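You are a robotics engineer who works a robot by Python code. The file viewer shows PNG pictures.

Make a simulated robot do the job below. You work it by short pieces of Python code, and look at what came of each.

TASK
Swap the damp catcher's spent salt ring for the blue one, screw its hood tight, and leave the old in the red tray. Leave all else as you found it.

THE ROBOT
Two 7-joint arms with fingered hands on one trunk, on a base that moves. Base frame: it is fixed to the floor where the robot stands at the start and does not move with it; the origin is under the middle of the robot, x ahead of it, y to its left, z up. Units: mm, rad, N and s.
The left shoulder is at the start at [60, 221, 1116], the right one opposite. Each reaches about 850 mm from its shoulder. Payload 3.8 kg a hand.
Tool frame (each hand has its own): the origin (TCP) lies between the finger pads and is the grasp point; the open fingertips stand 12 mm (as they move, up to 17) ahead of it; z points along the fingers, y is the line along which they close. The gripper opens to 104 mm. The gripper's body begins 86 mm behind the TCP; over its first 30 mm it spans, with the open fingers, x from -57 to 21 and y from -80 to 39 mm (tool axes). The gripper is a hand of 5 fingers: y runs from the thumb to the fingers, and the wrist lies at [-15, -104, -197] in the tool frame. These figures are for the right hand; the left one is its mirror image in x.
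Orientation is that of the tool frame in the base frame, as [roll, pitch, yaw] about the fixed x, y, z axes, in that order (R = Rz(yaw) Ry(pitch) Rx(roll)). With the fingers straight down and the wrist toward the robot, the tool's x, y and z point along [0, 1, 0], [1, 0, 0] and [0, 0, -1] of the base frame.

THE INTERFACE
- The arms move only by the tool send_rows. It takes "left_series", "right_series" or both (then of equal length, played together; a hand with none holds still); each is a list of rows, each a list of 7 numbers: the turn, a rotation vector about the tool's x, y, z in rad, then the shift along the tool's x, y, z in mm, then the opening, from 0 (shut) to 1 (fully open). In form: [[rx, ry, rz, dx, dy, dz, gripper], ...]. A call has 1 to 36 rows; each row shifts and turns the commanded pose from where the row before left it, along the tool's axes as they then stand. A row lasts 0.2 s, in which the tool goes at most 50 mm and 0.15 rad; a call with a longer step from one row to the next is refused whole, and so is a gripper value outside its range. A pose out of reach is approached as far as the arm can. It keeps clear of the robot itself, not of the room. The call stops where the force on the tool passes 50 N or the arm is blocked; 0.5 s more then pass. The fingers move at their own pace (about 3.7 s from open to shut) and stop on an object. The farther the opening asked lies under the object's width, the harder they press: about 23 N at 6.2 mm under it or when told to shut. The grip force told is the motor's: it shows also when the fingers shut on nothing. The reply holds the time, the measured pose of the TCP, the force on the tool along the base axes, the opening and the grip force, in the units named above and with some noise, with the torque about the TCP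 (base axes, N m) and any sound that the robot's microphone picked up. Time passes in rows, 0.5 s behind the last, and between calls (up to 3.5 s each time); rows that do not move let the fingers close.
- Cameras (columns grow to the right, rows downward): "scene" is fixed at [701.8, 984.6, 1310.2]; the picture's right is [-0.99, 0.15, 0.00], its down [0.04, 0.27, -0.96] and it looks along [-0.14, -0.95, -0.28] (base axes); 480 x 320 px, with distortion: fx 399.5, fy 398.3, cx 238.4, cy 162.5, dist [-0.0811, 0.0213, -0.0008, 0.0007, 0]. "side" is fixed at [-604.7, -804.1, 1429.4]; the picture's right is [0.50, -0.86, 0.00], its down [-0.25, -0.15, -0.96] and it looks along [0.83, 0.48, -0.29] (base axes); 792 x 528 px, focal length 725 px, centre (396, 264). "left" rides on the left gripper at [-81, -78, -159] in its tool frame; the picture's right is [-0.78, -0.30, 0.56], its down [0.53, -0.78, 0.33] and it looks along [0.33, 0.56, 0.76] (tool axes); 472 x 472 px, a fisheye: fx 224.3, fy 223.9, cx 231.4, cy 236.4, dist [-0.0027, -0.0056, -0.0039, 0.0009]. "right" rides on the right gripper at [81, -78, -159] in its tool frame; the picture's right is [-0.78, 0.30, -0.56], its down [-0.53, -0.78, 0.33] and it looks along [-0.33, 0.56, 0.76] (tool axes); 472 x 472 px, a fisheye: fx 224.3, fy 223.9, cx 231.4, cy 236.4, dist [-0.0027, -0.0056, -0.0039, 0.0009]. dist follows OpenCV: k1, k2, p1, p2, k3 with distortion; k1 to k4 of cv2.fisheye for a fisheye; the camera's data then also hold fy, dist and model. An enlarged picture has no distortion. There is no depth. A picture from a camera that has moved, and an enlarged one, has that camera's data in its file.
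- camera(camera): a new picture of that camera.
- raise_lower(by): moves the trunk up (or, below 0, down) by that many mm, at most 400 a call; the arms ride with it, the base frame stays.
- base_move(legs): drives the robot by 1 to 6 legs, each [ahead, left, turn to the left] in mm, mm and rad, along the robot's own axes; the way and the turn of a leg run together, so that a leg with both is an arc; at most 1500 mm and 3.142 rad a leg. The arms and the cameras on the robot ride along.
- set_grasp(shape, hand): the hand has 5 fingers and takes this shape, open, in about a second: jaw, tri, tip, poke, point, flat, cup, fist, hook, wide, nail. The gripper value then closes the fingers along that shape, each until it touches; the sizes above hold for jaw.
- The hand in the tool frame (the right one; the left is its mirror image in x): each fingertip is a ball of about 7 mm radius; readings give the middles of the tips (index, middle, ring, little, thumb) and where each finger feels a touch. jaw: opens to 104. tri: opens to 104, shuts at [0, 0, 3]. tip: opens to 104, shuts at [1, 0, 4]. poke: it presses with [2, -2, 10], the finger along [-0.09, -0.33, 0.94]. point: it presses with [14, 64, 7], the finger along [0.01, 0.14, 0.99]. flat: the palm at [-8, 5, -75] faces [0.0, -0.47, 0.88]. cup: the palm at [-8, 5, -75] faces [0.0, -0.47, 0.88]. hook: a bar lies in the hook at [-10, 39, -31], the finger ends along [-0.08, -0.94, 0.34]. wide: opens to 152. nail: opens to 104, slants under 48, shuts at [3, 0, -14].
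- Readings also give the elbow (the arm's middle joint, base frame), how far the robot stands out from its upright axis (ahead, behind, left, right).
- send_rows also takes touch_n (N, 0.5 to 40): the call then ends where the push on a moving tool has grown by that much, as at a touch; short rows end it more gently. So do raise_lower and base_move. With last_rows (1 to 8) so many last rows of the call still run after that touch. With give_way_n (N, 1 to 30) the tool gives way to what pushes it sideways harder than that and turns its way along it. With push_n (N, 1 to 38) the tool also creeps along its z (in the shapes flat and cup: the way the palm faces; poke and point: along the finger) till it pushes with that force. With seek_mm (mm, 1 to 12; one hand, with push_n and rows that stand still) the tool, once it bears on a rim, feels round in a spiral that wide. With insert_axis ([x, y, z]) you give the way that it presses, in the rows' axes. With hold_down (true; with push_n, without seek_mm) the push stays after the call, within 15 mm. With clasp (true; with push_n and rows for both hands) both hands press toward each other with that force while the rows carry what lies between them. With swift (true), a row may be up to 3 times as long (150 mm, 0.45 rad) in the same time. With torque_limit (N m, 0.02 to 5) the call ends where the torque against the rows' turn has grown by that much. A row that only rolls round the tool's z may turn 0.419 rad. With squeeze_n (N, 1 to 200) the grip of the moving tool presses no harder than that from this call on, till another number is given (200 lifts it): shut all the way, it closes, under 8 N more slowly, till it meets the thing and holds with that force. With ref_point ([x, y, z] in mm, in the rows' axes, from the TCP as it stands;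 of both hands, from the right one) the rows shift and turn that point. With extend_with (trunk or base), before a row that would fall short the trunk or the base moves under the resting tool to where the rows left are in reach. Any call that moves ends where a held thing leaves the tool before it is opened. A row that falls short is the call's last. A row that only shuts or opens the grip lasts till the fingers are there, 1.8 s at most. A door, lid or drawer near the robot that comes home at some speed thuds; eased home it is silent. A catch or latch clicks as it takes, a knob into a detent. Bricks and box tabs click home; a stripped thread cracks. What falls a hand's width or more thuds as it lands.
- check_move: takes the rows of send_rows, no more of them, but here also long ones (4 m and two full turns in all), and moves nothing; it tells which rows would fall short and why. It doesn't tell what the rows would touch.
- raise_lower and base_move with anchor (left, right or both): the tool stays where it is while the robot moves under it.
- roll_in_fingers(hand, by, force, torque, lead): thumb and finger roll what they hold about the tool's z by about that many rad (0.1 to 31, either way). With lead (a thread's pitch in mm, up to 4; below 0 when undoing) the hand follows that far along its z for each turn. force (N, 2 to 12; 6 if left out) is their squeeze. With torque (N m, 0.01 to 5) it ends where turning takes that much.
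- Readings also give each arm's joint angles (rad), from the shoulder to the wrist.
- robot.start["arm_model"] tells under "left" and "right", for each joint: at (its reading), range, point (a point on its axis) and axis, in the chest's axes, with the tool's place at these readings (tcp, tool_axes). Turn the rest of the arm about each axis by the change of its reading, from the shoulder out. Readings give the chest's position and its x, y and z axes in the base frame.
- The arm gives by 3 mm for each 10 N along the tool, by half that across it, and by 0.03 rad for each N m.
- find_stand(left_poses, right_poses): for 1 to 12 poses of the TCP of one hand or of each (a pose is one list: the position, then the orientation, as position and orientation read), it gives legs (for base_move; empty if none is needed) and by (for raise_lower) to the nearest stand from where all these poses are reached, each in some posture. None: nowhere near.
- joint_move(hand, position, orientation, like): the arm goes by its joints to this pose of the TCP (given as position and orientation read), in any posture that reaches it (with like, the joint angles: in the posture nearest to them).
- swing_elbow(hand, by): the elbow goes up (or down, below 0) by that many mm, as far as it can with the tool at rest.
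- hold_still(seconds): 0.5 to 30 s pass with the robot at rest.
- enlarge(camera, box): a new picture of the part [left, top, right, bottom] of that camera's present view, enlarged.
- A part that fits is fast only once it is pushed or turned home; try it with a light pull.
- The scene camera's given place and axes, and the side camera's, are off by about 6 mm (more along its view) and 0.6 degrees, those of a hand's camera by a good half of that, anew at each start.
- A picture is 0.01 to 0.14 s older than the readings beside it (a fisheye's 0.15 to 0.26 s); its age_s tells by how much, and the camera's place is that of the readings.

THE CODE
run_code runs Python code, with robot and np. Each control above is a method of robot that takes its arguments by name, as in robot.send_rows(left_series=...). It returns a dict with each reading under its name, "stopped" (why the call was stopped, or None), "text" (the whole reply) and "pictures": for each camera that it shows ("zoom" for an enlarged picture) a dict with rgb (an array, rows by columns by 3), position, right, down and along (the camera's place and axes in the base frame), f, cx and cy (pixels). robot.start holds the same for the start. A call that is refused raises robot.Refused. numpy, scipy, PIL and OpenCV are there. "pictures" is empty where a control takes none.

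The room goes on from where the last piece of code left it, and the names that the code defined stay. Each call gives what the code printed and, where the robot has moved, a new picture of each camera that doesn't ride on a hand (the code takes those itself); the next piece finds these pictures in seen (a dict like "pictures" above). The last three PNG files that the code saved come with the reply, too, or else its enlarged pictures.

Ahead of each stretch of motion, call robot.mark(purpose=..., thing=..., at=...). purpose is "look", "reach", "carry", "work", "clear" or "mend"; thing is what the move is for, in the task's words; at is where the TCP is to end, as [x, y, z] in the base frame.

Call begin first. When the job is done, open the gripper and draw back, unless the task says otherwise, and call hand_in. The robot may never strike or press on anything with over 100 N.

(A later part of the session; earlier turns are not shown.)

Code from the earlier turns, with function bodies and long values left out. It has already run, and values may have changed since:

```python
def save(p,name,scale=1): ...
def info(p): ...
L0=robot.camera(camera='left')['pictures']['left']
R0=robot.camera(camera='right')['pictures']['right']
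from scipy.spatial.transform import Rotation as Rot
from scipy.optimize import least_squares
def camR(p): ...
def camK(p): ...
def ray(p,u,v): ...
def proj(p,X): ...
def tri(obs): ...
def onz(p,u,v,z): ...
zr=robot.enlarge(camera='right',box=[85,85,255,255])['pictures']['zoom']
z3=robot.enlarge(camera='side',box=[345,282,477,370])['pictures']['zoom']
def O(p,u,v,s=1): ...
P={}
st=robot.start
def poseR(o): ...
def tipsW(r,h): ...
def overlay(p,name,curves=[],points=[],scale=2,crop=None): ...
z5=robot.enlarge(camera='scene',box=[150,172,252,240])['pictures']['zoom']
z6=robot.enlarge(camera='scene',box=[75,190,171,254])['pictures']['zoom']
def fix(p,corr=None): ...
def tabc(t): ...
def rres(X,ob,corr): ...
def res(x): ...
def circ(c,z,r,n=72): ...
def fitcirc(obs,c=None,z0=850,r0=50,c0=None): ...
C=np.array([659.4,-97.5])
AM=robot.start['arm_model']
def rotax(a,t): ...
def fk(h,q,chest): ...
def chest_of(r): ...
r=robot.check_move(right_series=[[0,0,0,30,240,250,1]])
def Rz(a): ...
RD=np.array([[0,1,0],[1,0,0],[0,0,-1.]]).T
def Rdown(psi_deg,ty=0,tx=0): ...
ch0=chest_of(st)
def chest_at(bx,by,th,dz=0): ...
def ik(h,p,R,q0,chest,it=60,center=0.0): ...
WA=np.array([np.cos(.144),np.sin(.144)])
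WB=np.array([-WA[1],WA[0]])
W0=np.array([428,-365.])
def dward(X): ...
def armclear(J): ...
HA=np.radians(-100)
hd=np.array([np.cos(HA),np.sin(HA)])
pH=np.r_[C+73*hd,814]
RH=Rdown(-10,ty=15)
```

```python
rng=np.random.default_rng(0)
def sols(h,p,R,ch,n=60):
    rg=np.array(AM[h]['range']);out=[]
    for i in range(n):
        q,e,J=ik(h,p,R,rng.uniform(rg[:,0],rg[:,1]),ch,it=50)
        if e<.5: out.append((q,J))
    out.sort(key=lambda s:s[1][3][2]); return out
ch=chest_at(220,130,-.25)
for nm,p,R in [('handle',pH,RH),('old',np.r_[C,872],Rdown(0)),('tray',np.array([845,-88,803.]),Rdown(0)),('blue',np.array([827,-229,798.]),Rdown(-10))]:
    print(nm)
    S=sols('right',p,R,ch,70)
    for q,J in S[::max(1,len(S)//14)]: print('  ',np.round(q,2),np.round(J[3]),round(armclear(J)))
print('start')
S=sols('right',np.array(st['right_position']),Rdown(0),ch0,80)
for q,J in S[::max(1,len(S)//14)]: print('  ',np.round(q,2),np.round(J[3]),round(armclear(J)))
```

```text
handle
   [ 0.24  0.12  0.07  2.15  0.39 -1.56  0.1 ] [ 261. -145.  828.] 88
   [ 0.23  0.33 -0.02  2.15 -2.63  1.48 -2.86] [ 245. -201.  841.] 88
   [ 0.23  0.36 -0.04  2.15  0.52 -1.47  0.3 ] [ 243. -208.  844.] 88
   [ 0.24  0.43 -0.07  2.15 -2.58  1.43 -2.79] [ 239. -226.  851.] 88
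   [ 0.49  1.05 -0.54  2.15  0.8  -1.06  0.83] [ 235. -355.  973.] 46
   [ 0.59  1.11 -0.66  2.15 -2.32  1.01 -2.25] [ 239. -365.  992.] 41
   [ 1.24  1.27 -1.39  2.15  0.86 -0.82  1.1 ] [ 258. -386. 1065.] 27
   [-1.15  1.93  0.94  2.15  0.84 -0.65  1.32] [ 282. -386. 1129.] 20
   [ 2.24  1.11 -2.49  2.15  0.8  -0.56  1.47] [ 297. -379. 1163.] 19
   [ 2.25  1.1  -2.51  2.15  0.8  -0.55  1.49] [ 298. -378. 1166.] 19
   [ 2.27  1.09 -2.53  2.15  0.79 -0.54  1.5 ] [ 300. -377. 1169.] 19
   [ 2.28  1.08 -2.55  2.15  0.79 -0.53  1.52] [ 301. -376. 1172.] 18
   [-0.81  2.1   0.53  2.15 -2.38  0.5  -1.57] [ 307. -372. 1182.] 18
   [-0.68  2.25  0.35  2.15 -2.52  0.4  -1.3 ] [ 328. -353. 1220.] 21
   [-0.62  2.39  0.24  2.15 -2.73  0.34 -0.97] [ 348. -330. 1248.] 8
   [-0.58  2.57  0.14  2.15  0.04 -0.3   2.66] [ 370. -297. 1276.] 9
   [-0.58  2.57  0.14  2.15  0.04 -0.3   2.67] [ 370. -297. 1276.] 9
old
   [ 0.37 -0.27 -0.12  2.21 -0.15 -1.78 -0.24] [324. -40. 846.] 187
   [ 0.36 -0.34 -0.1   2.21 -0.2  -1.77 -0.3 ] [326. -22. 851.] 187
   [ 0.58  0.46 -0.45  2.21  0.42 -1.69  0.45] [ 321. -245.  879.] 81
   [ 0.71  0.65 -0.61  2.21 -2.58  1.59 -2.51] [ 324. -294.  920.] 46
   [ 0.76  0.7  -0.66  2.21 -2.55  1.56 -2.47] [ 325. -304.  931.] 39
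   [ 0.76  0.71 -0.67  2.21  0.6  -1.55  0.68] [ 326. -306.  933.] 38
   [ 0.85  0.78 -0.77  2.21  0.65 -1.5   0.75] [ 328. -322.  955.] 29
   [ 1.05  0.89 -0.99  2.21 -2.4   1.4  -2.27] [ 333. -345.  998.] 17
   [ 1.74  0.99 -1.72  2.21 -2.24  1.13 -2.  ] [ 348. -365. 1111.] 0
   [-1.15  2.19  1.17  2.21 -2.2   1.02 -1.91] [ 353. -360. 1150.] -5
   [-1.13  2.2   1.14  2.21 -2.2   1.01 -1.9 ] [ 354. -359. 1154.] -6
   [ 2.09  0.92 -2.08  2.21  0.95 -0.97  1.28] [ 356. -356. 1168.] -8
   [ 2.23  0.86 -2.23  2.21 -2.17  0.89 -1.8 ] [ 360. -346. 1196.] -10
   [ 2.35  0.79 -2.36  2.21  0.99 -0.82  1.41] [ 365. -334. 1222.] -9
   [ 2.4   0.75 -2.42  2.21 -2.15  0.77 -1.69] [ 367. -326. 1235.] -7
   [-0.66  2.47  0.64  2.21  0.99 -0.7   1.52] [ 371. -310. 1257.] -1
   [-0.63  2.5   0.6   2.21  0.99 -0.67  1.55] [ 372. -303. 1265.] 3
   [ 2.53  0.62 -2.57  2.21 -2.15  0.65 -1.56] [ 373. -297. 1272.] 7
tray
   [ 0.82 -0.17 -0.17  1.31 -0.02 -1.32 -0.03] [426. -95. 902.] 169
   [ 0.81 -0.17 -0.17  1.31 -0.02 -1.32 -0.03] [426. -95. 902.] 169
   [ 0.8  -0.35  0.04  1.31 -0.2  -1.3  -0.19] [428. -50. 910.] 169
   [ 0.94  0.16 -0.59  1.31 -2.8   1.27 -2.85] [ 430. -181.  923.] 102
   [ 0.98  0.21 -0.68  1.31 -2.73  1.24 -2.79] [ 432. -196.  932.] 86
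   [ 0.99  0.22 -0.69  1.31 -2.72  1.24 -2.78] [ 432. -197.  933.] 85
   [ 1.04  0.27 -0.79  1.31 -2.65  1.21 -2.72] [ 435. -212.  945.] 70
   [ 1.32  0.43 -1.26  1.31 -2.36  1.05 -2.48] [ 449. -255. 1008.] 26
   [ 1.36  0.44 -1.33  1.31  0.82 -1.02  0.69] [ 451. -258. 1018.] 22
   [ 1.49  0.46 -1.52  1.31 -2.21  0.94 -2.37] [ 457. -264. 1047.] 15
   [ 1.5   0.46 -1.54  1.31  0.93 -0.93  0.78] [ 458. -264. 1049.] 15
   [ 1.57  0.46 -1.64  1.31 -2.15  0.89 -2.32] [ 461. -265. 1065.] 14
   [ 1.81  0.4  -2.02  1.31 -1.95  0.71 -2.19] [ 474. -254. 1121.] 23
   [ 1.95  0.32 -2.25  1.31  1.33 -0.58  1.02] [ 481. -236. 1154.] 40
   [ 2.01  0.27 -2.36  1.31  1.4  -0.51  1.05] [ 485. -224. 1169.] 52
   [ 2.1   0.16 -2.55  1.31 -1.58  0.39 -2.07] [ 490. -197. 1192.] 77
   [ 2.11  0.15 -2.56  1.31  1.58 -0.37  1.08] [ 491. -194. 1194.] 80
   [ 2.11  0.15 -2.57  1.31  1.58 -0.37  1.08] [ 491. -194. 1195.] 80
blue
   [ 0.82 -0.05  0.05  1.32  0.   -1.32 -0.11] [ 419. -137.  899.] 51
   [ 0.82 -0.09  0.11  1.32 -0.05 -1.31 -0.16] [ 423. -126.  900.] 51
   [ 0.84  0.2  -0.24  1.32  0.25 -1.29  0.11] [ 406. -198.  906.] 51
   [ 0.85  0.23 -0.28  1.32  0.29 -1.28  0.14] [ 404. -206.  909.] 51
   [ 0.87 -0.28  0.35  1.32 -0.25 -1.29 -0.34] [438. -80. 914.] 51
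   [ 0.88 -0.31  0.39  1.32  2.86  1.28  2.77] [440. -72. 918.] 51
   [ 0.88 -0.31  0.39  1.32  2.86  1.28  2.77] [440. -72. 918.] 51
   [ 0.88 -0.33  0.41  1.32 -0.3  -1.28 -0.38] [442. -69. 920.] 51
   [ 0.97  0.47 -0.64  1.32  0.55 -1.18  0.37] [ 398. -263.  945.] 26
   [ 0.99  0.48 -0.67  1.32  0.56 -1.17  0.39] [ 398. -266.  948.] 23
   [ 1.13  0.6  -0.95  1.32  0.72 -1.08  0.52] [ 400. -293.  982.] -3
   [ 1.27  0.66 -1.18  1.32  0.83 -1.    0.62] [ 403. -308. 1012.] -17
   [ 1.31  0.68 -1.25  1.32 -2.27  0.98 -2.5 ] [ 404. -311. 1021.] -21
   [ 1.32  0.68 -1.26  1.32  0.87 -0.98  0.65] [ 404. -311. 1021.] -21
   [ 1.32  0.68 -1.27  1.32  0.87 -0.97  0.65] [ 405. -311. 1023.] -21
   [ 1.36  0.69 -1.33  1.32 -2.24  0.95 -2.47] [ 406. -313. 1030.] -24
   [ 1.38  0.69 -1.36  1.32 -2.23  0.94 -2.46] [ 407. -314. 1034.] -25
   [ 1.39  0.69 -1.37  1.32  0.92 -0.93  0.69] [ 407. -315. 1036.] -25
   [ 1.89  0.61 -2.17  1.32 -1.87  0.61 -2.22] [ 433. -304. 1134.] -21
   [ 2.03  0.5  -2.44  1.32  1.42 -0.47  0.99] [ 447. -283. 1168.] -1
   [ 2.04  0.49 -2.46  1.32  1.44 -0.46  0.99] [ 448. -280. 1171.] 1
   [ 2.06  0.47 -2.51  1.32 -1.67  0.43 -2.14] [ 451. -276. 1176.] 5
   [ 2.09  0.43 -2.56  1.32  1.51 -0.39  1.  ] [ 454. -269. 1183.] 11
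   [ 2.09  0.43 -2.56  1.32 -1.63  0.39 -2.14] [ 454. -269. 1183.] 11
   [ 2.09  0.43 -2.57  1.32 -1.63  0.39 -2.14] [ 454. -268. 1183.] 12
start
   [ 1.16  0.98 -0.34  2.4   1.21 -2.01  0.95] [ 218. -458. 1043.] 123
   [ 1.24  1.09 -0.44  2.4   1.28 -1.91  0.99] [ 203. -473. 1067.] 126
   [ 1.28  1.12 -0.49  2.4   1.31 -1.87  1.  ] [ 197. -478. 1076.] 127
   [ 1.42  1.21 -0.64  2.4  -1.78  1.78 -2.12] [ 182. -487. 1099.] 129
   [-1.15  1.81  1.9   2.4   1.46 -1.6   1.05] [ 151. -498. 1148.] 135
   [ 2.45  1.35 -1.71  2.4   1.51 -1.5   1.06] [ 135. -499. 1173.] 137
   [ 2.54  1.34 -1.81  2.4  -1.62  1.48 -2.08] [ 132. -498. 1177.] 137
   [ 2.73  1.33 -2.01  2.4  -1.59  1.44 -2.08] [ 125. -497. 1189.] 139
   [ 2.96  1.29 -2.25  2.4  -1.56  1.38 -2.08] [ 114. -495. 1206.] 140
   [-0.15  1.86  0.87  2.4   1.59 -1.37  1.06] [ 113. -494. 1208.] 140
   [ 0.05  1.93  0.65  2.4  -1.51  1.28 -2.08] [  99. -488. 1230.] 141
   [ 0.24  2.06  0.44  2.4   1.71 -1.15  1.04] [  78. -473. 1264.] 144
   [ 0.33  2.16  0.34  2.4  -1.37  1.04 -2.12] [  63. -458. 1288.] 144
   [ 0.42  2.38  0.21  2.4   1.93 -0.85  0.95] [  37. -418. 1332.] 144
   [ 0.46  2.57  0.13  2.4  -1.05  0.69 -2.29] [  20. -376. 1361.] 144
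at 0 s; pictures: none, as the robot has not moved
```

```python
SPH=np.array([[-15,-104,-197,52],[-15,-71,-153,45],[-15,-55,-132,42],[-15,-20,-105,36],[-17,15,-85,38],[85,-85,-168,26],[45,-95,-185,22],[0,-45,-80,18],[0,-50,-30,12],[0,-38,2,8],[6,55,-35,10],[-43,55,-40,10],[6,38,3,8],[-28,38,0,8],[-43,38,-19,8]],float)
def spheres(h,p,R,J=None):
    S=SPH.copy()
    if h=='left': S[:,0]*=-1
    W=np.c_[S[:,:3]@R.T+p,S[:,3]]
    if J is not None:
        s=np.linspace(0,1,8)[:,None]
        W=np.r_[W,np.c_[J[3]*(1-s)+J[5]*s,np.full(8,38)],[[*J[3],80]]]
    return W
def gap(A,B):
    D=np.linalg.norm(A[:,None,:3]-B[None,:,:3],axis=2)-A[:,None,3]-B[None,:,3]; i=np.unravel_index(D.argmin(),D.shape); return int(D.min()),tuple(int(k) for k in i)
QL=[0.3,0.3,-0.05,2.1,0.5,-1.5,0.25]
for b in [(230,140,-.3),(240,160,-.4)]:
  ch=chest_at(*b); print('BASE',b)
  for ty in(12,20):
    RH=Rdown(-10,ty=ty)
    qr,e,Jr=ik('right',pH,RH,QL,ch); SR=spheres('right',pH,RH,Jr)
    print('ty',ty,qr,'ward gap',np.round(dward(SR)-SR[:,3]))
    q=st['left_joint angles']
    for psi in range(0,-230,-20):
        q,e,J=ik('left',np.r_[C,920],Rdown(psi),q,ch,center=.3)
        print('  ',psi,int(e),np.round(q,2),np.round(J[3]),gap(spheres('left',np.r_[C,920],Rdown(psi),J),SR))
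```

```text
BASE (230, 140, -0.3)
ty 12 [ 0.265  0.315 -0.076  2.142  0.463 -1.502  0.245] ward gap [ 90.  95.  97.  98.  87. 209. 175. 142. 160. 166. 134.  87. 148. 116.  99. 213. 184. 159. 140. 129. 121. 112. 104. 171.]
   0 0 [ 1.81  0.07 -1.62  1.66  1.01 -1.72  1.86] [ 631.  238. 1132.] (0, (7, 5))
   -20 0 [ 1.71  0.19 -1.53  1.78  0.9  -1.58  1.52] [ 641.  273. 1106.] (8, (7, 5))
   -40 0 [ 1.61  0.3  -1.44  1.84  0.89 -1.41  1.14] [ 644.  304. 1080.] (22, (7, 5))
   -60 0 [ 1.53  0.36 -1.35  1.83  1.   -1.26  0.71] [ 642.  324. 1060.] (32, (12, 4))
   -80 0 [ 1.46  0.37 -1.26  1.75  1.2  -1.18  0.22] [ 639.  329. 1045.] (27, (12, 4))
   -100 0 [ 1.43  0.33 -1.19  1.61  1.44 -1.22 -0.27] [ 636.  317. 1037.] (23, (10, 3))
   -120 0 [ 1.44  0.24 -1.16  1.42  1.63 -1.35 -0.71] [ 634.  292. 1038.] (21, (13, 4))
   -140 0 [ 1.48  0.12 -1.16  1.2   1.77 -1.53 -1.11] [ 630.  258. 1050.] (17, (11, 3))
   -160 0 [ 1.55 -0.02 -1.19  0.95  1.83 -1.73 -1.48] [ 619.  216. 1068.] (9, (11, 2))
   -180 0 [ 1.61 -0.21 -1.21  0.66  1.79 -1.94 -1.87] [ 595.  169. 1087.] (9, (4, 5))
   -200 4 [ 1.81 -0.4  -1.85  0.35  2.31 -2.01 -2.37] [ 559.  124. 1124.] (4, (4, 5))
   -220 21 [ 1.9  -0.4  -2.04  0.5   2.39 -2.01 -2.66] [ 559.  126. 1142.] (2, (4, 5))
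ty 20 [ 0.241  0.287  0.011  2.108  0.598 -1.47   0.22 ] ward gap [ 65.  76.  81.  85.  77. 184. 150. 132. 156. 167. 129.  84. 149. 117.  98. 221. 189. 159. 135. 118. 105.  92.  79. 179.]
   0 0 [ 1.81  0.07 -1.62  1.66  1.01 -1.72  1.86] [ 631.  238. 1132.] (12, (2, 5))
   -20 0 [ 1.71  0.19 -1.53  1.78  0.9  -1.58  1.52] [ 641.  273. 1106.] (27, (7, 5))
   -40 0 [ 1.61  0.3  -1.44  1.84  0.89 -1.41  1.14] [ 644.  304. 1080.] (42, (7, 5))
   -60 0 [ 1.53  0.36 -1.35  1.83  1.   -1.26  0.71] [ 642.  324. 1060.] (43, (12, 4))
   -80 0 [ 1.46  0.37 -1.26  1.75  1.2  -1.18  0.22] [ 639.  329. 1045.] (39, (12, 4))
   -100 0 [ 1.43  0.33 -1.19  1.61  1.44 -1.22 -0.27] [ 636.  317. 1037.] (38, (10, 3))
   -120 0 [ 1.44  0.24 -1.16  1.42  1.63 -1.35 -0.71] [ 634.  292. 1038.] (33, (13, 4))
   -140 0 [ 1.48  0.12 -1.16  1.2   1.77 -1.53 -1.11] [ 630.  258. 1050.] (28, (4, 5))
   -160 0 [ 1.55 -0.02 -1.19  0.95  1.83 -1.73 -1.48] [ 619.  216. 1068.] (21, (4, 5))
   -180 0 [ 1.61 -0.21 -1.21  0.66  1.79 -1.94 -1.87] [ 595.  169. 1087.] (15, (4, 5))
   -200 4 [ 1.81 -0.4  -1.85  0.35  2.31 -2.01 -2.37] [ 559.  124. 1124.] (12, (4, 5))
   -220 21 [ 1.9  -0.4  -2.04  0.5   2.39 -2.01 -2.66] [ 559.  126. 1142.] (13, (4, 5))
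BASE (240, 160, -0.4)
ty 12 [ 0.345  0.298 -0.145  2.066  0.493 -1.495  0.194] ward gap [ 90.  95.  97.  98.  87. 209. 175. 142. 160. 166. 134.  87. 148. 116.  99. 226. 196. 170. 149. 136. 125. 115. 104. 184.]
   0 0 [ 1.83  0.12 -1.64  1.69  1.04 -1.75  1.93] [ 654.  231. 1137.] (0, (7, 5))
   -20 0 [ 1.73  0.24 -1.55  1.81  0.91 -1.62  1.6 ] [ 667.  266. 1110.] (8, (7, 5))
   -40 0 [ 1.62  0.35 -1.44  1.88  0.88 -1.45  1.22] [ 671.  298. 1083.] (22, (7, 5))
   -60 0 [ 1.53  0.43 -1.35  1.88  0.97 -1.29  0.79] [ 671.  321. 1061.] (32, (12, 4))
   -80 0 [ 1.46  0.45 -1.26  1.81  1.16 -1.19  0.31] [ 668.  329. 1046.] (27, (12, 4))
   -100 0 [ 1.42  0.41 -1.18  1.68  1.4  -1.21 -0.18] [ 664.  321. 1036.] (23, (10, 3))
   -120 0 [ 1.42  0.33 -1.14  1.51  1.6  -1.33 -0.63] [ 662.  298. 1035.] (21, (13, 4))
   -140 0 [ 1.46  0.22 -1.14  1.3   1.75 -1.5  -1.02] [ 658.  266. 1044.] (17, (11, 3))
   -160 0 [ 1.52  0.09 -1.18  1.07  1.84 -1.69 -1.39] [ 648.  228. 1061.] (9, (11, 2))
   -180 0 [ 1.59 -0.06 -1.22  0.82  1.85 -1.89 -1.76] [ 629.  186. 1079.] (9, (4, 5))
   -200 0 [ 1.73 -0.23 -1.5   0.56  2.01 -2.01 -2.18] [ 602.  146. 1111.] (4, (4, 5))
   -220 5 [ 1.93 -0.4  -2.25  0.44  2.61 -2.01 -2.67] [ 569.  115. 1144.] (2, (4, 5))
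ty 20 [ 0.325  0.274 -0.061  2.028  0.624 -1.472  0.17 ] ward gap [ 65.  76.  81.  85.  77. 184. 150. 132. 156. 167. 129.  84. 149. 117.  98. 232. 199. 169. 144. 125. 110.  95.  79. 190.]
   0 0 [ 1.83  0.12 -1.64  1.69  1.04 -1.75  1.93] [ 654.  231. 1137.] (12, (2, 5))
   -20 0 [ 1.73  0.24 -1.55  1.81  0.91 -1.62  1.6 ] [ 667.  266. 1110.] (27, (7, 5))
   -40 0 [ 1.62  0.35 -1.44  1.88  0.88 -1.45  1.22] [ 671.  298. 1083.] (42, (7, 5))
   -60 0 [ 1.53  0.43 -1.35  1.88  0.97 -1.29  0.79] [ 671.  321. 1061.] (43, (12, 4))
   -80 0 [ 1.46  0.45 -1.26  1.81  1.16 -1.19  0.31] [ 668.  329. 1046.] (39, (12, 4))
   -100 0 [ 1.42  0.41 -1.18  1.68  1.4  -1.21 -0.18] [ 664.  321. 1036.] (38, (10, 3))
   -120 0 [ 1.42  0.33 -1.14  1.51  1.6  -1.33 -0.63] [ 662.  298. 1035.] (33, (13, 4))
   -140 0 [ 1.46  0.22 -1.14  1.3   1.75 -1.5  -1.02] [ 658.  266. 1044.] (28, (4, 5))
   -160 0 [ 1.52  0.09 -1.18  1.07  1.84 -1.69 -1.39] [ 648.  228. 1061.] (21, (4, 5))
   -180 0 [ 1.59 -0.06 -1.22  0.82  1.85 -1.89 -1.76] [ 629.  186. 1079.] (15, (4, 5))
   -200 0 [ 1.73 -0.23 -1.5   0.56  2.01 -2.01 -2.18] [ 602.  146. 1111.] (12, (4, 5))
   -220 5 [ 1.93 -0.4  -2.25  0.44  2.61 -2.01 -2.67] [ 569.  115. 1144.] (13, (4, 5))
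at 0 s; pictures: none, as the robot has not moved
```

```python
B=(230,145,-.35); ch=chest_at(*B)
RH=Rdown(-10,ty=22); pPre=pH-RH[:,2]*90
qr,e,Jr=ik('right',pPre,RH,[0.4,0.4,-0.2,2.1,0.7,-1.5,0.3],ch); print(qr,e,Jr[3],pPre)
q0=np.array(st['right_joint angles'])
for nm,c in(('before base',ch0),('after base',ch)):
    print(nm)
    for s in np.linspace(0,1,9):
        p,R,J,A=fk('right',q0*(1-s)+qr*s,c); S=spheres('right',p,R,J)
        print(np.round(p),np.round(R[:,2],2),np.round(J[3]),int((dward(S)-S[:,3]).min()))
def rpy(R): return list(Rot.from_matrix(R).as_euler('xyz'))
print(robot.find_stand(left_poses=[[*C,920,*rpy(Rdown(a))] for a in(-20,-90,-170)],right_poses=[[*pH,*rpy(RH)],[*C,872,*rpy(Rdown(-10))],[845,-88,803,*rpy(Rdown(0))],[827,-229,798,*rpy(Rdown(-10))]])['text'])
```

```text
[ 0.467  0.457  0.001  2.083  0.834 -1.598  0.34 ] 4.390840659322624e-05 [ 264.558 -239.613  872.733] [ 640.869 -202.593  897.447]
before base
[ 404. -212. 1067.] [-0. -0. -1.] [  95. -484. 1241.] 94
[ 423. -246. 1068.] [ 0.04  0.06 -1.  ] [  89. -503. 1189.] 54
[ 439. -276. 1058.] [ 0.07  0.12 -0.99] [  88. -512. 1134.] 20
[ 453. -296. 1037.] [ 0.08  0.17 -0.98] [  91. -510. 1078.] -6
[ 466. -304. 1008.] [ 0.07  0.22 -0.97] [ 100. -497. 1024.] -20
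[ 478. -297.  975.] [ 0.05  0.27 -0.96] [ 112. -473.  975.] -18
[ 489. -275.  943.] [ 0.02  0.31 -0.95] [ 128. -440.  932.] -13
[ 498. -237.  916.] [-0.02  0.34 -0.94] [ 146. -398.  898.] -4
[ 505. -186.  897.] [-0.07  0.37 -0.93] [ 164. -349.  873.] 23
after base
[ 537. -192. 1067.] [-0.  0. -1.] [ 153. -342. 1241.] 81
[ 543. -231. 1068.] [ 0.06  0.04 -1.  ] [ 141. -358. 1189.] 39
[ 548. -265. 1058.] [ 0.11  0.08 -0.99] [ 137. -366. 1134.] 4
[ 554. -289. 1037.] [ 0.13  0.13 -0.98] [ 141. -365. 1078.] -22
[ 563. -300. 1008.] [ 0.14  0.18 -0.97] [ 153. -356. 1024.] -36
[ 577. -298.  975.] [ 0.14  0.23 -0.96] [ 173. -338.  975.] -37
[ 595. -281.  943.] [ 0.12  0.28 -0.95] [ 199. -312.  932.] -22
[ 617. -248.  916.] [ 0.1   0.33 -0.94] [ 231. -279.  898.] 3
[ 641. -203.  897.] [ 0.07  0.37 -0.93] [ 265. -240.  873.] 27
legs: [[225.0, 0.0, 0.0], [0.0, 0.0, -0.262]]
by: -100.0
at 0 s; pictures: scene, side
```

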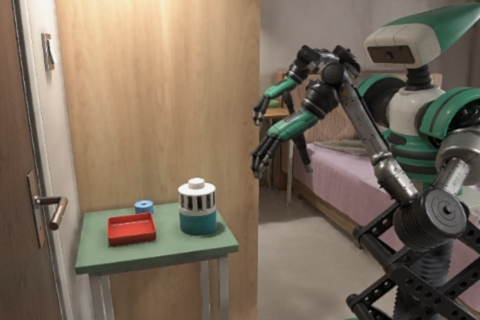

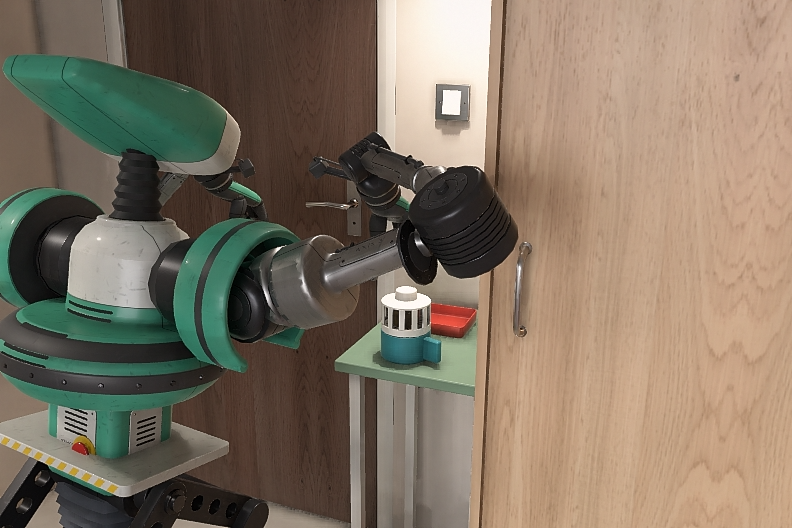

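```python
def pathclear(q0,q1,c,qlft):
    pl,Rl,Jl,_=fk('left',qlft,c); SL=spheres('left',pl,Rl,Jl)
    w=[];g=[];ps=[]
    for s in np.linspace(0,1,13):
        p,R,J,A=fk('right',q0*(1-s)+q1*s,c); S=spheres('right',p,R,J); w.append((dward(S)-S[:,3]).min()); g.append(gap(S,SL)[0]);ps.append(p)
    ps=np.array(ps)
    return int(min(w)),min(g),int(np.linalg.norm(np.diff(ps,axis=0),axis=1).sum())
out=[]
for X in(420,450,480):
  for Y in(-160,-120,-80,-50):
    for Z in(980,1020):
      for q2 in(.4,.6,.8):
        R=Rdown(10,ty=10); p=np.array([X,Y,Z],float)
        q,e,J=ik('right',p,R,[0.8,q2,-0.3,2.3,0.9,-1.8,0.6],ch0)
        if e<.5 and abs(q[5])<1.97:
            out.append((pathclear(q0,q,ch0,st['left_joint angles']),pathclear(q0,q,ch,st['left_joint angles'])[0],p,np.round(Rz(B[2])@p+[B[0],B[1],0]),np.round(q,2),np.round(J[3])))
out.sort(key=lambda t:-t[0][0])
for o in out[:32]: print(o)
```

```text
((32, 176, 202), 23, array([ 420., -160.,  980.]), array([ 570., -149.,  980.]), array([ 0.68,  0.77, -0.19,  2.44,  0.97, -1.79,  0.76]), array([ 190., -420.,  943.]))
((28, 176, 210), 20, array([ 420., -160.,  980.]), array([ 570., -149.,  980.]), array([ 0.66,  0.69, -0.16,  2.44,  0.92, -1.86,  0.71]), array([ 193., -402.,  926.]))
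((28, 140, 247), 20, array([ 420., -120.,  980.]), array([ 583., -112.,  980.]), array([ 0.79,  0.67, -0.36,  2.43,  0.88, -1.85,  0.84]), array([ 219., -395.,  940.]))
((26, 172, 192), 19, array([ 420., -160., 1020.]), array([ 570., -149., 1020.]), array([ 0.84,  0.73, -0.2 ,  2.4 ,  1.04, -1.91,  0.79]), array([ 222., -410.,  959.]))
((26, 140, 254), 18, array([ 420., -120.,  980.]), array([ 583., -112.,  980.]), array([ 0.76,  0.6 , -0.32,  2.43,  0.83, -1.9 ,  0.8 ]), array([ 220., -379.,  926.]))
((25, 176, 218), 17, array([ 420., -160.,  980.]), array([ 570., -149.,  980.]), array([ 0.65,  0.6 , -0.13,  2.44,  0.86, -1.92,  0.66]), array([ 197., -383.,  912.]))
((24, 134, 237), 17, array([ 420., -120., 1020.]), array([ 583., -112., 1020.]), array([ 0.94,  0.62, -0.35,  2.39,  0.96, -1.96,  0.87]), array([ 249., -383.,  959.]))
((23, 140, 262), 15, array([ 420., -120.,  980.]), array([ 583., -112.,  980.]), array([ 0.73,  0.53, -0.29,  2.43,  0.78, -1.95,  0.75]), array([ 221., -362.,  914.]))
((23, 104, 296), 15, array([420., -80., 980.]), array([597., -74., 980.]), array([ 0.89,  0.57, -0.51,  2.41,  0.79, -1.89,  0.92]), array([ 246., -367.,  940.]))
((21, 104, 303), 13, array([420., -80., 980.]), array([597., -74., 980.]), array([ 0.85,  0.52, -0.48,  2.4 ,  0.74, -1.93,  0.88]), array([ 244., -353.,  928.]))
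((19, 80, 335), 11, array([420., -50., 980.]), array([607., -46., 980.]), array([ 0.95,  0.5 , -0.61,  2.37,  0.73, -1.91,  0.97]), array([ 263., -345.,  942.]))
((18, 169, 225), 7, array([ 450., -160.,  980.]), array([ 598., -160.,  980.]), array([ 0.75,  0.74, -0.25,  2.33,  0.94, -1.77,  0.71]), array([ 205., -412.,  945.]))
((17, 80, 342), 9, array([420., -50., 980.]), array([607., -46., 980.]), array([ 0.91,  0.45, -0.58,  2.37,  0.69, -1.95,  0.93]), array([ 261., -332.,  931.]))
((17, 131, 267), 5, array([ 450., -120.,  980.]), array([ 612., -122.,  980.]), array([ 0.84,  0.65, -0.39,  2.33,  0.86, -1.81,  0.79]), array([ 230., -388.,  943.]))
((15, 169, 233), 4, array([ 450., -160.,  980.]), array([ 598., -160.,  980.]), array([ 0.72,  0.66, -0.21,  2.33,  0.89, -1.83,  0.66]), array([ 208., -395.,  931.]))
((14, 131, 274), 3, array([ 450., -120.,  980.]), array([ 612., -122.,  980.]), array([ 0.81,  0.58, -0.35,  2.33,  0.81, -1.86,  0.75]), array([ 231., -373.,  931.]))
((14, 93, 313), 3, array([450., -80., 980.]), array([625., -84., 980.]), array([ 0.92,  0.56, -0.52,  2.3 ,  0.78, -1.84,  0.87]), array([ 253., -363.,  945.]))
((13, 164, 218), 4, array([ 450., -160., 1020.]), array([ 598., -160., 1020.]), array([ 0.89,  0.7 , -0.25,  2.3 ,  1.  , -1.88,  0.73]), array([ 233., -403.,  962.]))
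((12, 169, 241), 1, array([ 450., -160.,  980.]), array([ 598., -160.,  980.]), array([ 0.71,  0.59, -0.18,  2.33,  0.84, -1.88,  0.62]), array([ 211., -378.,  918.]))
((12, 125, 259), 3, array([ 450., -120., 1020.]), array([ 612., -122., 1020.]), array([ 0.97,  0.61, -0.38,  2.29,  0.92, -1.91,  0.81]), array([ 256., -378.,  963.]))
((12, 93, 320), 0, array([450., -80., 980.]), array([625., -84., 980.]), array([ 0.89,  0.5 , -0.49,  2.3 ,  0.73, -1.88,  0.82]), array([ 252., -349.,  934.]))
((11, 131, 282), 0, array([ 450., -120.,  980.]), array([ 612., -122.,  980.]), array([ 0.78,  0.52, -0.32,  2.33,  0.76, -1.9 ,  0.7 ]), array([ 231., -357.,  919.]))
((11, 87, 304), 1, array([ 450.,  -80., 1020.]), array([ 625.,  -84., 1020.]), array([ 1.05,  0.52, -0.5 ,  2.26,  0.85, -1.93,  0.89]), array([ 277., -353.,  967.]))
((10, 164, 226), 0, array([ 450., -160., 1020.]), array([ 598., -160., 1020.]), array([ 0.87,  0.63, -0.22,  2.3 ,  0.95, -1.93,  0.69]), array([ 237., -387.,  950.]))
((10, 125, 266), 0, array([ 450., -120., 1020.]), array([ 612., -122., 1020.]), array([ 0.95,  0.55, -0.34,  2.29,  0.88, -1.96,  0.77]), array([ 258., -364.,  952.]))
((10, 67, 350), 0, array([450., -50., 980.]), array([636., -56., 980.]), array([ 0.98,  0.49, -0.62,  2.27,  0.73, -1.86,  0.92]), array([ 269., -342.,  948.]))
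((9, 93, 328), -1, array([450., -80., 980.]), array([625., -84., 980.]), array([ 0.85,  0.44, -0.45,  2.3 ,  0.68, -1.92,  0.77]), array([ 251., -334.,  922.]))
((8, 67, 356), -1, array([450., -50., 980.]), array([636., -56., 980.]), array([ 0.94,  0.44, -0.58,  2.27,  0.68, -1.89,  0.88]), array([ 267., -330.,  937.]))
((8, 58, 340), -1, array([ 450.,  -50., 1020.]), array([ 636.,  -56., 1020.]), array([ 1.1 ,  0.44, -0.59,  2.23,  0.8 , -1.95,  0.94]), array([ 291., -331.,  971.]))
((6, 67, 365), -4, array([450., -50., 980.]), array([636., -56., 980.]), array([ 0.9 ,  0.38, -0.54,  2.27,  0.63, -1.93,  0.83]), array([ 264., -315.,  926.]))
((5, 165, 255), -10, array([ 480., -160.,  980.]), array([ 626., -170.,  980.]), array([ 0.81,  0.7 , -0.3 ,  2.22,  0.91, -1.74,  0.66]), array([ 220., -403.,  949.]))
((4, 126, 293), -9, array([ 480., -120.,  980.]), array([ 640., -132.,  980.]), array([ 0.89,  0.62, -0.42,  2.22,  0.84, -1.77,  0.74]), array([ 241., -381.,  949.]))
at 0 s; pictures: none, as the robot has not moved
```

```python
last=dict(st)
def upd(r,show=True):
    last.update(r)
    if show: print(r['text'])
    return r
def pose(h): return np.array(last[h+'_position'],float),poseR(last[h+'_orientation'])
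def leg_to(x,y,th):
    x0,y0,t0=last['robot x, y, heading']; d=(Rz(-t0)@np.array([x-x0,y-y0,0]))[:2]; a=th-t0
    if abs(a)>1e-3:
        V=np.array([[np.sin(a),-(1-np.cos(a))],[1-np.cos(a),np.sin(a)]])/a; d=np.linalg.solve(V,d)
    return [float(d[0]),float(d[1]),float(a)]
robot.mark(purpose='reach',thing="damp catcher",at=[503,-68,1068])
r=upd(robot.base_move(legs=[[100,145,0]]))
```

```text
clock: 1.9
left_position: [584.8, 320.2, 1034.8]
left_orientation: [-3.141, 0.003, 1.567]
left_ft_force: [1.4, -0.3, -0.7]
left_ft_torque: [-0.04, 0.01, 0.0]
left_width: 103.6
left_finger_force: 0.0
left_shape: jaw
left_fingertips: [[-6.9, 57.4, 2.4], [11.4, 59.3, 3.6], [28.1, 60.2, -0.1], [43.3, 56.4, -19.3], [0.5, -58.8, 2.1]]
left_joint angles: [1.121, 0.679, -0.464, 2.185, 0.831, -2.009, 0.796]
left_elbow: [366.7, 537.7, 1002.2]
right_position: [504.1, -69.1, 1068.0]
right_orientation: [-3.138, 0.002, 1.568]
right_ft_force: [0.8, 0.4, -0.6]
right_ft_torque: [-0.03, 0.01, 0.0]
right_width: 103.8
right_finger_force: 0.0
right_shape: jaw
right_fingertips: [[6.1, 57.5, 2.8], [-11.0, 59.0, 4.0], [-28.4, 58.9, 0.0], [-42.4, 57.1, -18.6], [-0.2, -58.9, 2.4]]
right_joint angles: [0.106, 1.967, 0.583, 2.402, 1.651, -1.239, 1.059]
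right_elbow: [192.1, -339.4, 1242.3]
trunk travel left (down, up): [-197.0, 259.0]
robot x, y, heading: [101.6, 142.6, -0.004]
stands out: [559.0, 392.0, 472.0, 558.0]
chest position: [123.5, 145.0, 1122.2]
chest axes: [[0.9842, -0.0044, -0.1768], [0.0043, 1.0, -0.0013], [0.1768, 0.0005, 0.9843]]
at 2 s; pictures: scene, side
```

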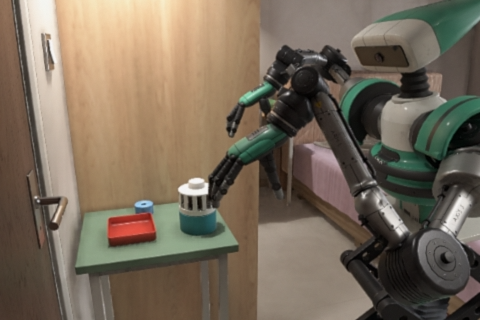

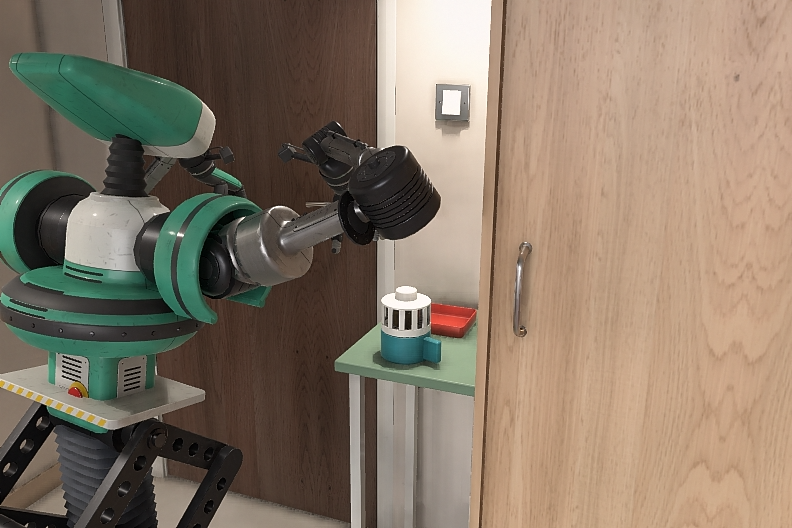

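```python
def cam(n):
    p=robot.camera(camera=n)['pictures'][n]; p['name']=n; return p
def zoom(n,box):
    p=robot.enlarge(camera=n,box=[int(round(b)) for b in box])['pictures']['zoom']; p['name']=n; return p
def zoomat(n,X,half):
    p=cam(n); u,v=proj(fix(p),X)[0]; H,W=p['rgb'].shape[:2]; hx=half*W/H
    u=np.clip(u,hx,W-hx);v=np.clip(v,half,H-half)
    return zoom(n,[u-hx,v-half,u+hx,v+half])
def handle_curve(C,HA):
    d=np.array([np.cos(HA),np.sin(HA),0]);n=np.array([-d[1],d[0],0]);c=np.r_[C,834]
    return np.array([c+54*d+7*n,c+92*d+7*n,c+92*d-7*n,c+92*d-7*n-[0,0,48],c+92*d-7*n,c+54*d-7*n])
BL=np.array([826.8,-229.5])
def model(): return [circ(C,928,22.5),circ(C,908,54),circ(C,841,54),circ(C,780,54),handle_curve(C,HA),circ(BL,811,29.5)]
st1=dict(last)
zr1=zoomat('right',[720,-150,850],85); overlay(fix(zr1),'a.png',model(),scale=2.5)
zd1=zoom('side',[300,205,432,293]); overlay(fix(zd1),'b.png',model(),list(tipsW(last,'right')),scale=1.5)
pW=np.array([620,-180,970.]);RW=Rdown(-10,ty=12)
qr,e,Jr=ik('right',pW,RW,[0.7,0.55,-0.2,2.3,0.85,-1.8,0.6],ch); S=spheres('right',pW,RW,Jr); print(qr,e,Jr[3],(dward(S)-S[:,3]).min())
c1=chest_of(last); print(pathclear(q0,qr,c1,last['left_joint angles']))
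pj,Rj,_,_=fk('right',qr,c1); print(pj)
```

```text
[ 0.695  0.595 -0.158  2.231  0.851 -1.792  0.551] 0.014736680433720045 [ 294.653 -283.453  917.529] 76.30475148444233
(92, 182, 257)
[578.389 -29.291 969.853]
at 2 s; pictures: a.png, b.png
```

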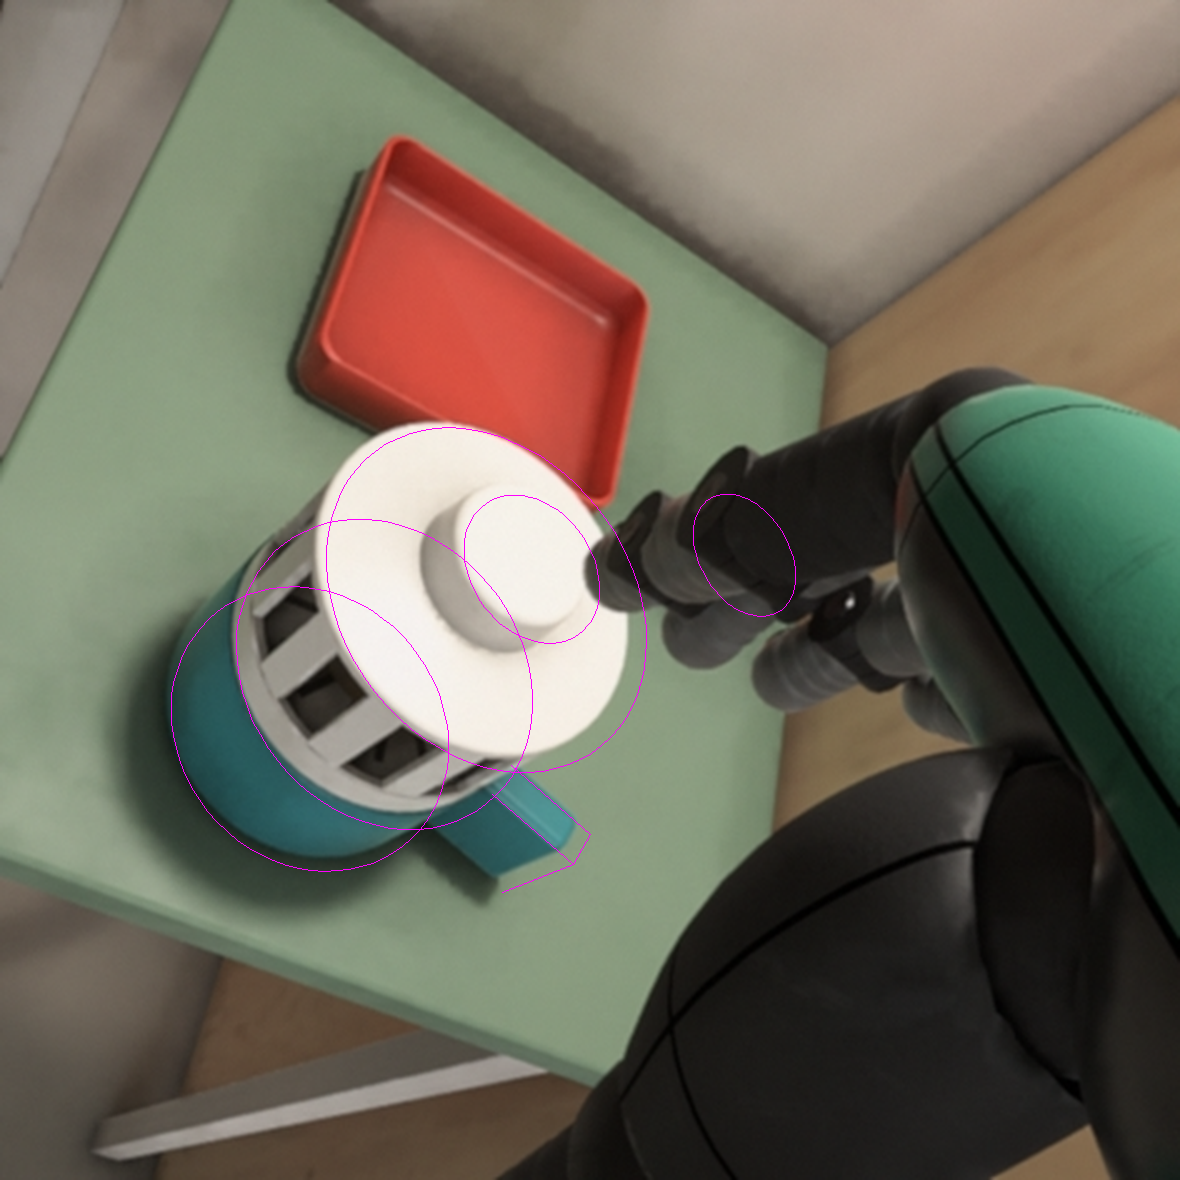

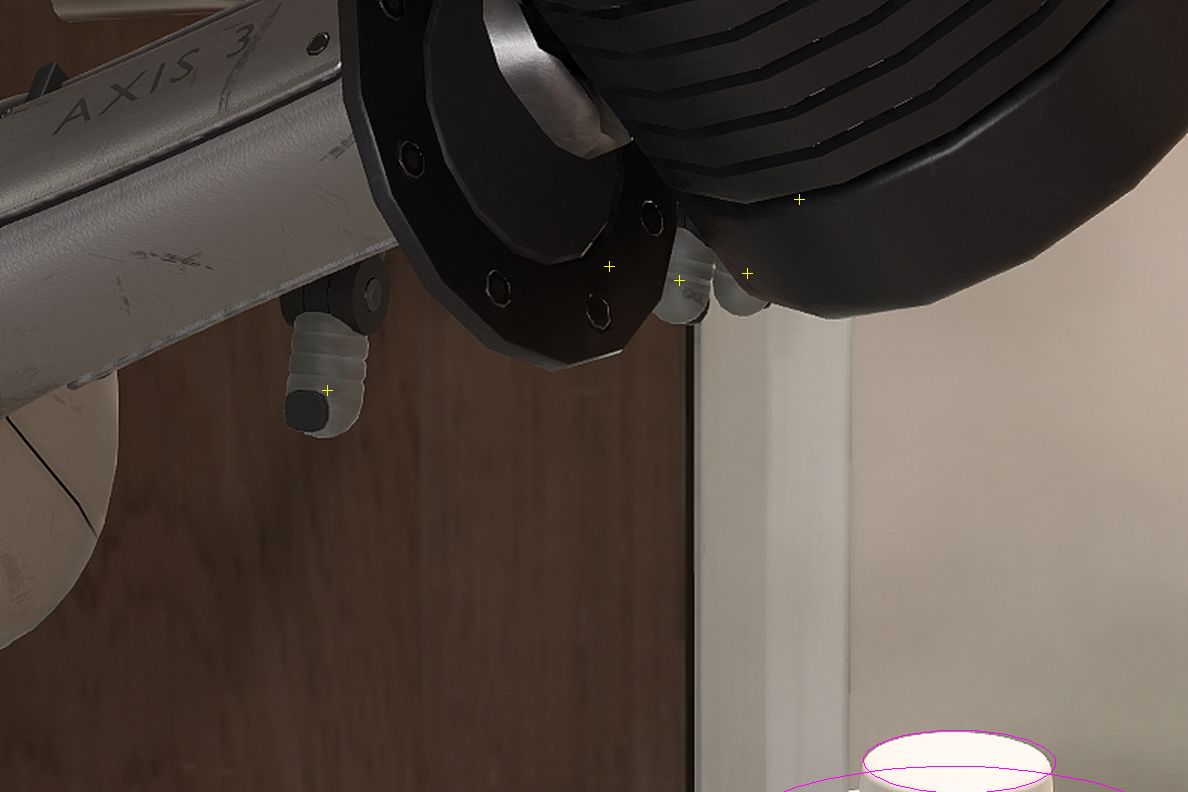

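```python
pW=np.array([615,-178,980.]);RW=Rdown(-10,ty=12)
qr,e,Jr=ik('right',pW,RW,[0.7,0.55,-0.2,2.3,0.85,-1.8,0.6],ch)
pj,Rj,_,_=fk('right',qr,c1)
print([np.round(fk('right',q0*(1-s)+qr*s,c1)[0]) for s in np.linspace(0,1,7)])
robot.mark(purpose='reach',thing="damp catcher's side grip",at=[float(v) for v in pj])
r=upd(robot.joint_move(hand='right',position=[float(v) for v in pj],orientation=[float(v) for v in rpy(Rj)],like=[float(v) for v in qr]))
```

```text
[array([ 504.,  -69., 1067.]), array([ 519., -114., 1066.]), array([ 530., -142., 1049.]), array([ 542., -147., 1024.]), array([ 554., -128., 1000.]), array([566., -87., 983.]), array([573., -29., 980.])]
clock: 4.3
left_position: [583.0, 318.6, 1036.0]
left_orientation: [3.141, 0.001, 1.567]
left_ft_force: [0.7, -0.1, 0.7]
left_ft_torque: [-0.02, -0.02, 0.0]
left_width: 103.6
left_finger_force: 0.1
left_shape: jaw
left_fingertips: [[-6.9, 57.4, 2.4], [11.4, 59.3, 3.6], [28.1, 60.2, -0.1], [43.3, 56.4, -19.3], [0.5, -58.8, 2.1]]
left_joint angles: [1.121, 0.677, -0.463, 2.185, 0.829, -2.011, 0.794]
left_elbow: [369.9, 535.4, 998.1]
right_position: [572.8, -30.3, 980.0]
right_orientation: [-3.14, -0.208, 1.742]
right_ft_force: [-0.1, 0.4, 0.1]
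right_ft_torque: [0.01, 0.02, 0.06]
right_width: 103.8
right_finger_force: 0.0
right_shape: jaw
right_fingertips: [[6.1, 57.5, 2.8], [-11.0, 59.0, 4.0], [-28.4, 58.9, 0.0], [-42.4, 57.1, -18.6], [-0.2, -58.9, 2.4]]
right_joint angles: [0.96, 1.063, -0.522, 2.243, 1.161, -1.442, 0.801]
right_elbow: [286.0, -327.0, 1026.7]
trunk travel left (down, up): [-197.0, 259.0]
robot x, y, heading: [101.3, 142.2, -0.006]
stands out: [558.0, 392.0, 470.0, 548.0]
chest position: [121.9, 144.3, 1123.0]
chest axes: [[0.9844, -0.0044, -0.1761], [0.0044, 1.0, 0.0001], [0.1761, -0.0008, 0.9844]]
at 4 s; pictures: scene, side
```

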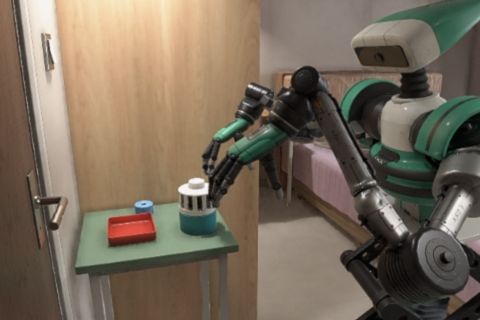

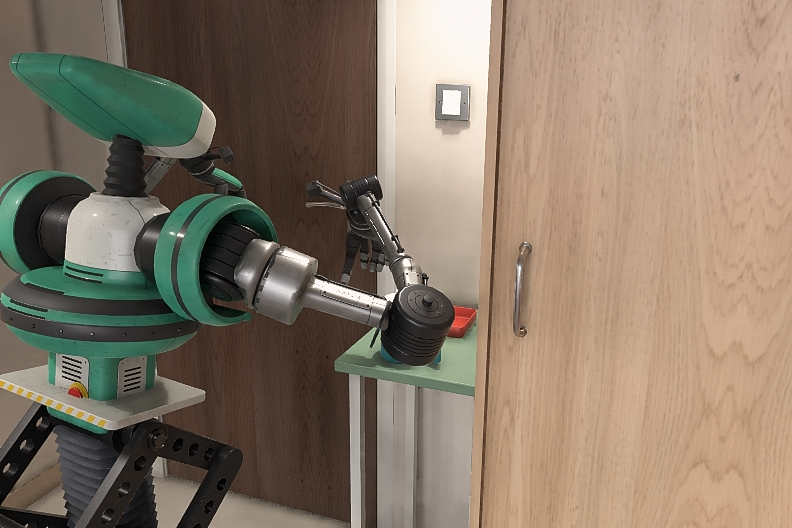

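```python
st2=dict(last)
R2=cam('right'); zr2=zoomat('right',[700,-100,850],100)
zd2=zoomat('side',last['right_position'],44); overlay(fix(zd2),'b.png',[],list(tipsW(last,'right')),scale=1.5)
leg=leg_to(*B); print(leg)
x,y,t=last['robot x, y, heading']; ws=[]
for i in range(20):
    d=Rz(t+leg[2]/40)@np.array([leg[0],leg[1],0])/20; x+=d[0];y+=d[1];t+=leg[2]/20
    p,R,J,_=fk('right',last['right_joint angles'],chest_at(x,y,t)); S=spheres('right',p,R,J); ws.append(int((dward(S)-S[:,3]).min()))
print(ws,p)
assert min(ws)>35
robot.mark(purpose='reach',thing="damp catcher's side grip",at=[615,-178,980])
r=upd(robot.base_move(legs=[leg]))
st3=dict(last)
R3=cam('right'); overlay(fix(R3),'a.png',model(),scale=2.5)
L3=cam('left'); overlay(fix(L3),'c.png',model(),scale=2.5)
```

```text
[126.79499967754836, 25.669961146442212, -0.344]
[67, 68, 69, 71, 72, 74, 75, 77, 79, 79, 77, 74, 72, 70, 68, 66, 64, 63, 60, 57] [ 615.575 -177.792  979.467]
clock: 5.9
left_position: [742.3, 145.9, 1035.7]
left_orientation: [-3.139, 0.001, 1.217]
left_ft_force: [0.2, 0.2, -1.1]
left_ft_torque: [-0.03, -0.01, 0.01]
left_width: 103.6
left_finger_force: 0.0
left_shape: jaw
left_fingertips: [[-6.9, 57.4, 2.4], [11.4, 59.3, 3.6], [28.1, 60.2, -0.1], [43.3, 56.4, -19.3], [0.5, -58.8, 2.1]]
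left_joint angles: [1.122, 0.675, -0.463, 2.183, 0.829, -2.012, 0.794]
left_elbow: [614.5, 423.8, 1000.8]
right_position: [613.6, -178.9, 977.3]
right_orientation: [-3.137, -0.207, 1.389]
right_ft_force: [0.3, -0.3, 0.5]
right_ft_torque: [0.0, 0.05, -0.01]
right_width: 103.8
right_finger_force: 0.0
right_shape: jaw
right_fingertips: [[6.1, 57.5, 2.8], [-11.0, 59.0, 4.0], [-28.4, 58.9, 0.0], [-42.4, 57.1, -18.6], [-0.2, -58.9, 2.4]]
right_joint angles: [0.958, 1.065, -0.52, 2.243, 1.162, -1.44, 0.803]
right_elbow: [243.9, -355.9, 1024.7]
trunk travel left (down, up): [-197.0, 259.0]
robot x, y, heading: [233.1, 149.1, -0.354]
stands out: [559.0, 372.0, 469.0, 548.0]
chest position: [250.3, 139.5, 1122.8]
chest axes: [[0.923, -0.3414, -0.1776], [0.347, 0.9379, 0.0004], [0.1664, -0.062, 0.9841]]
at 6 s; pictures: scene, side, b.png, a.png, c.png
```

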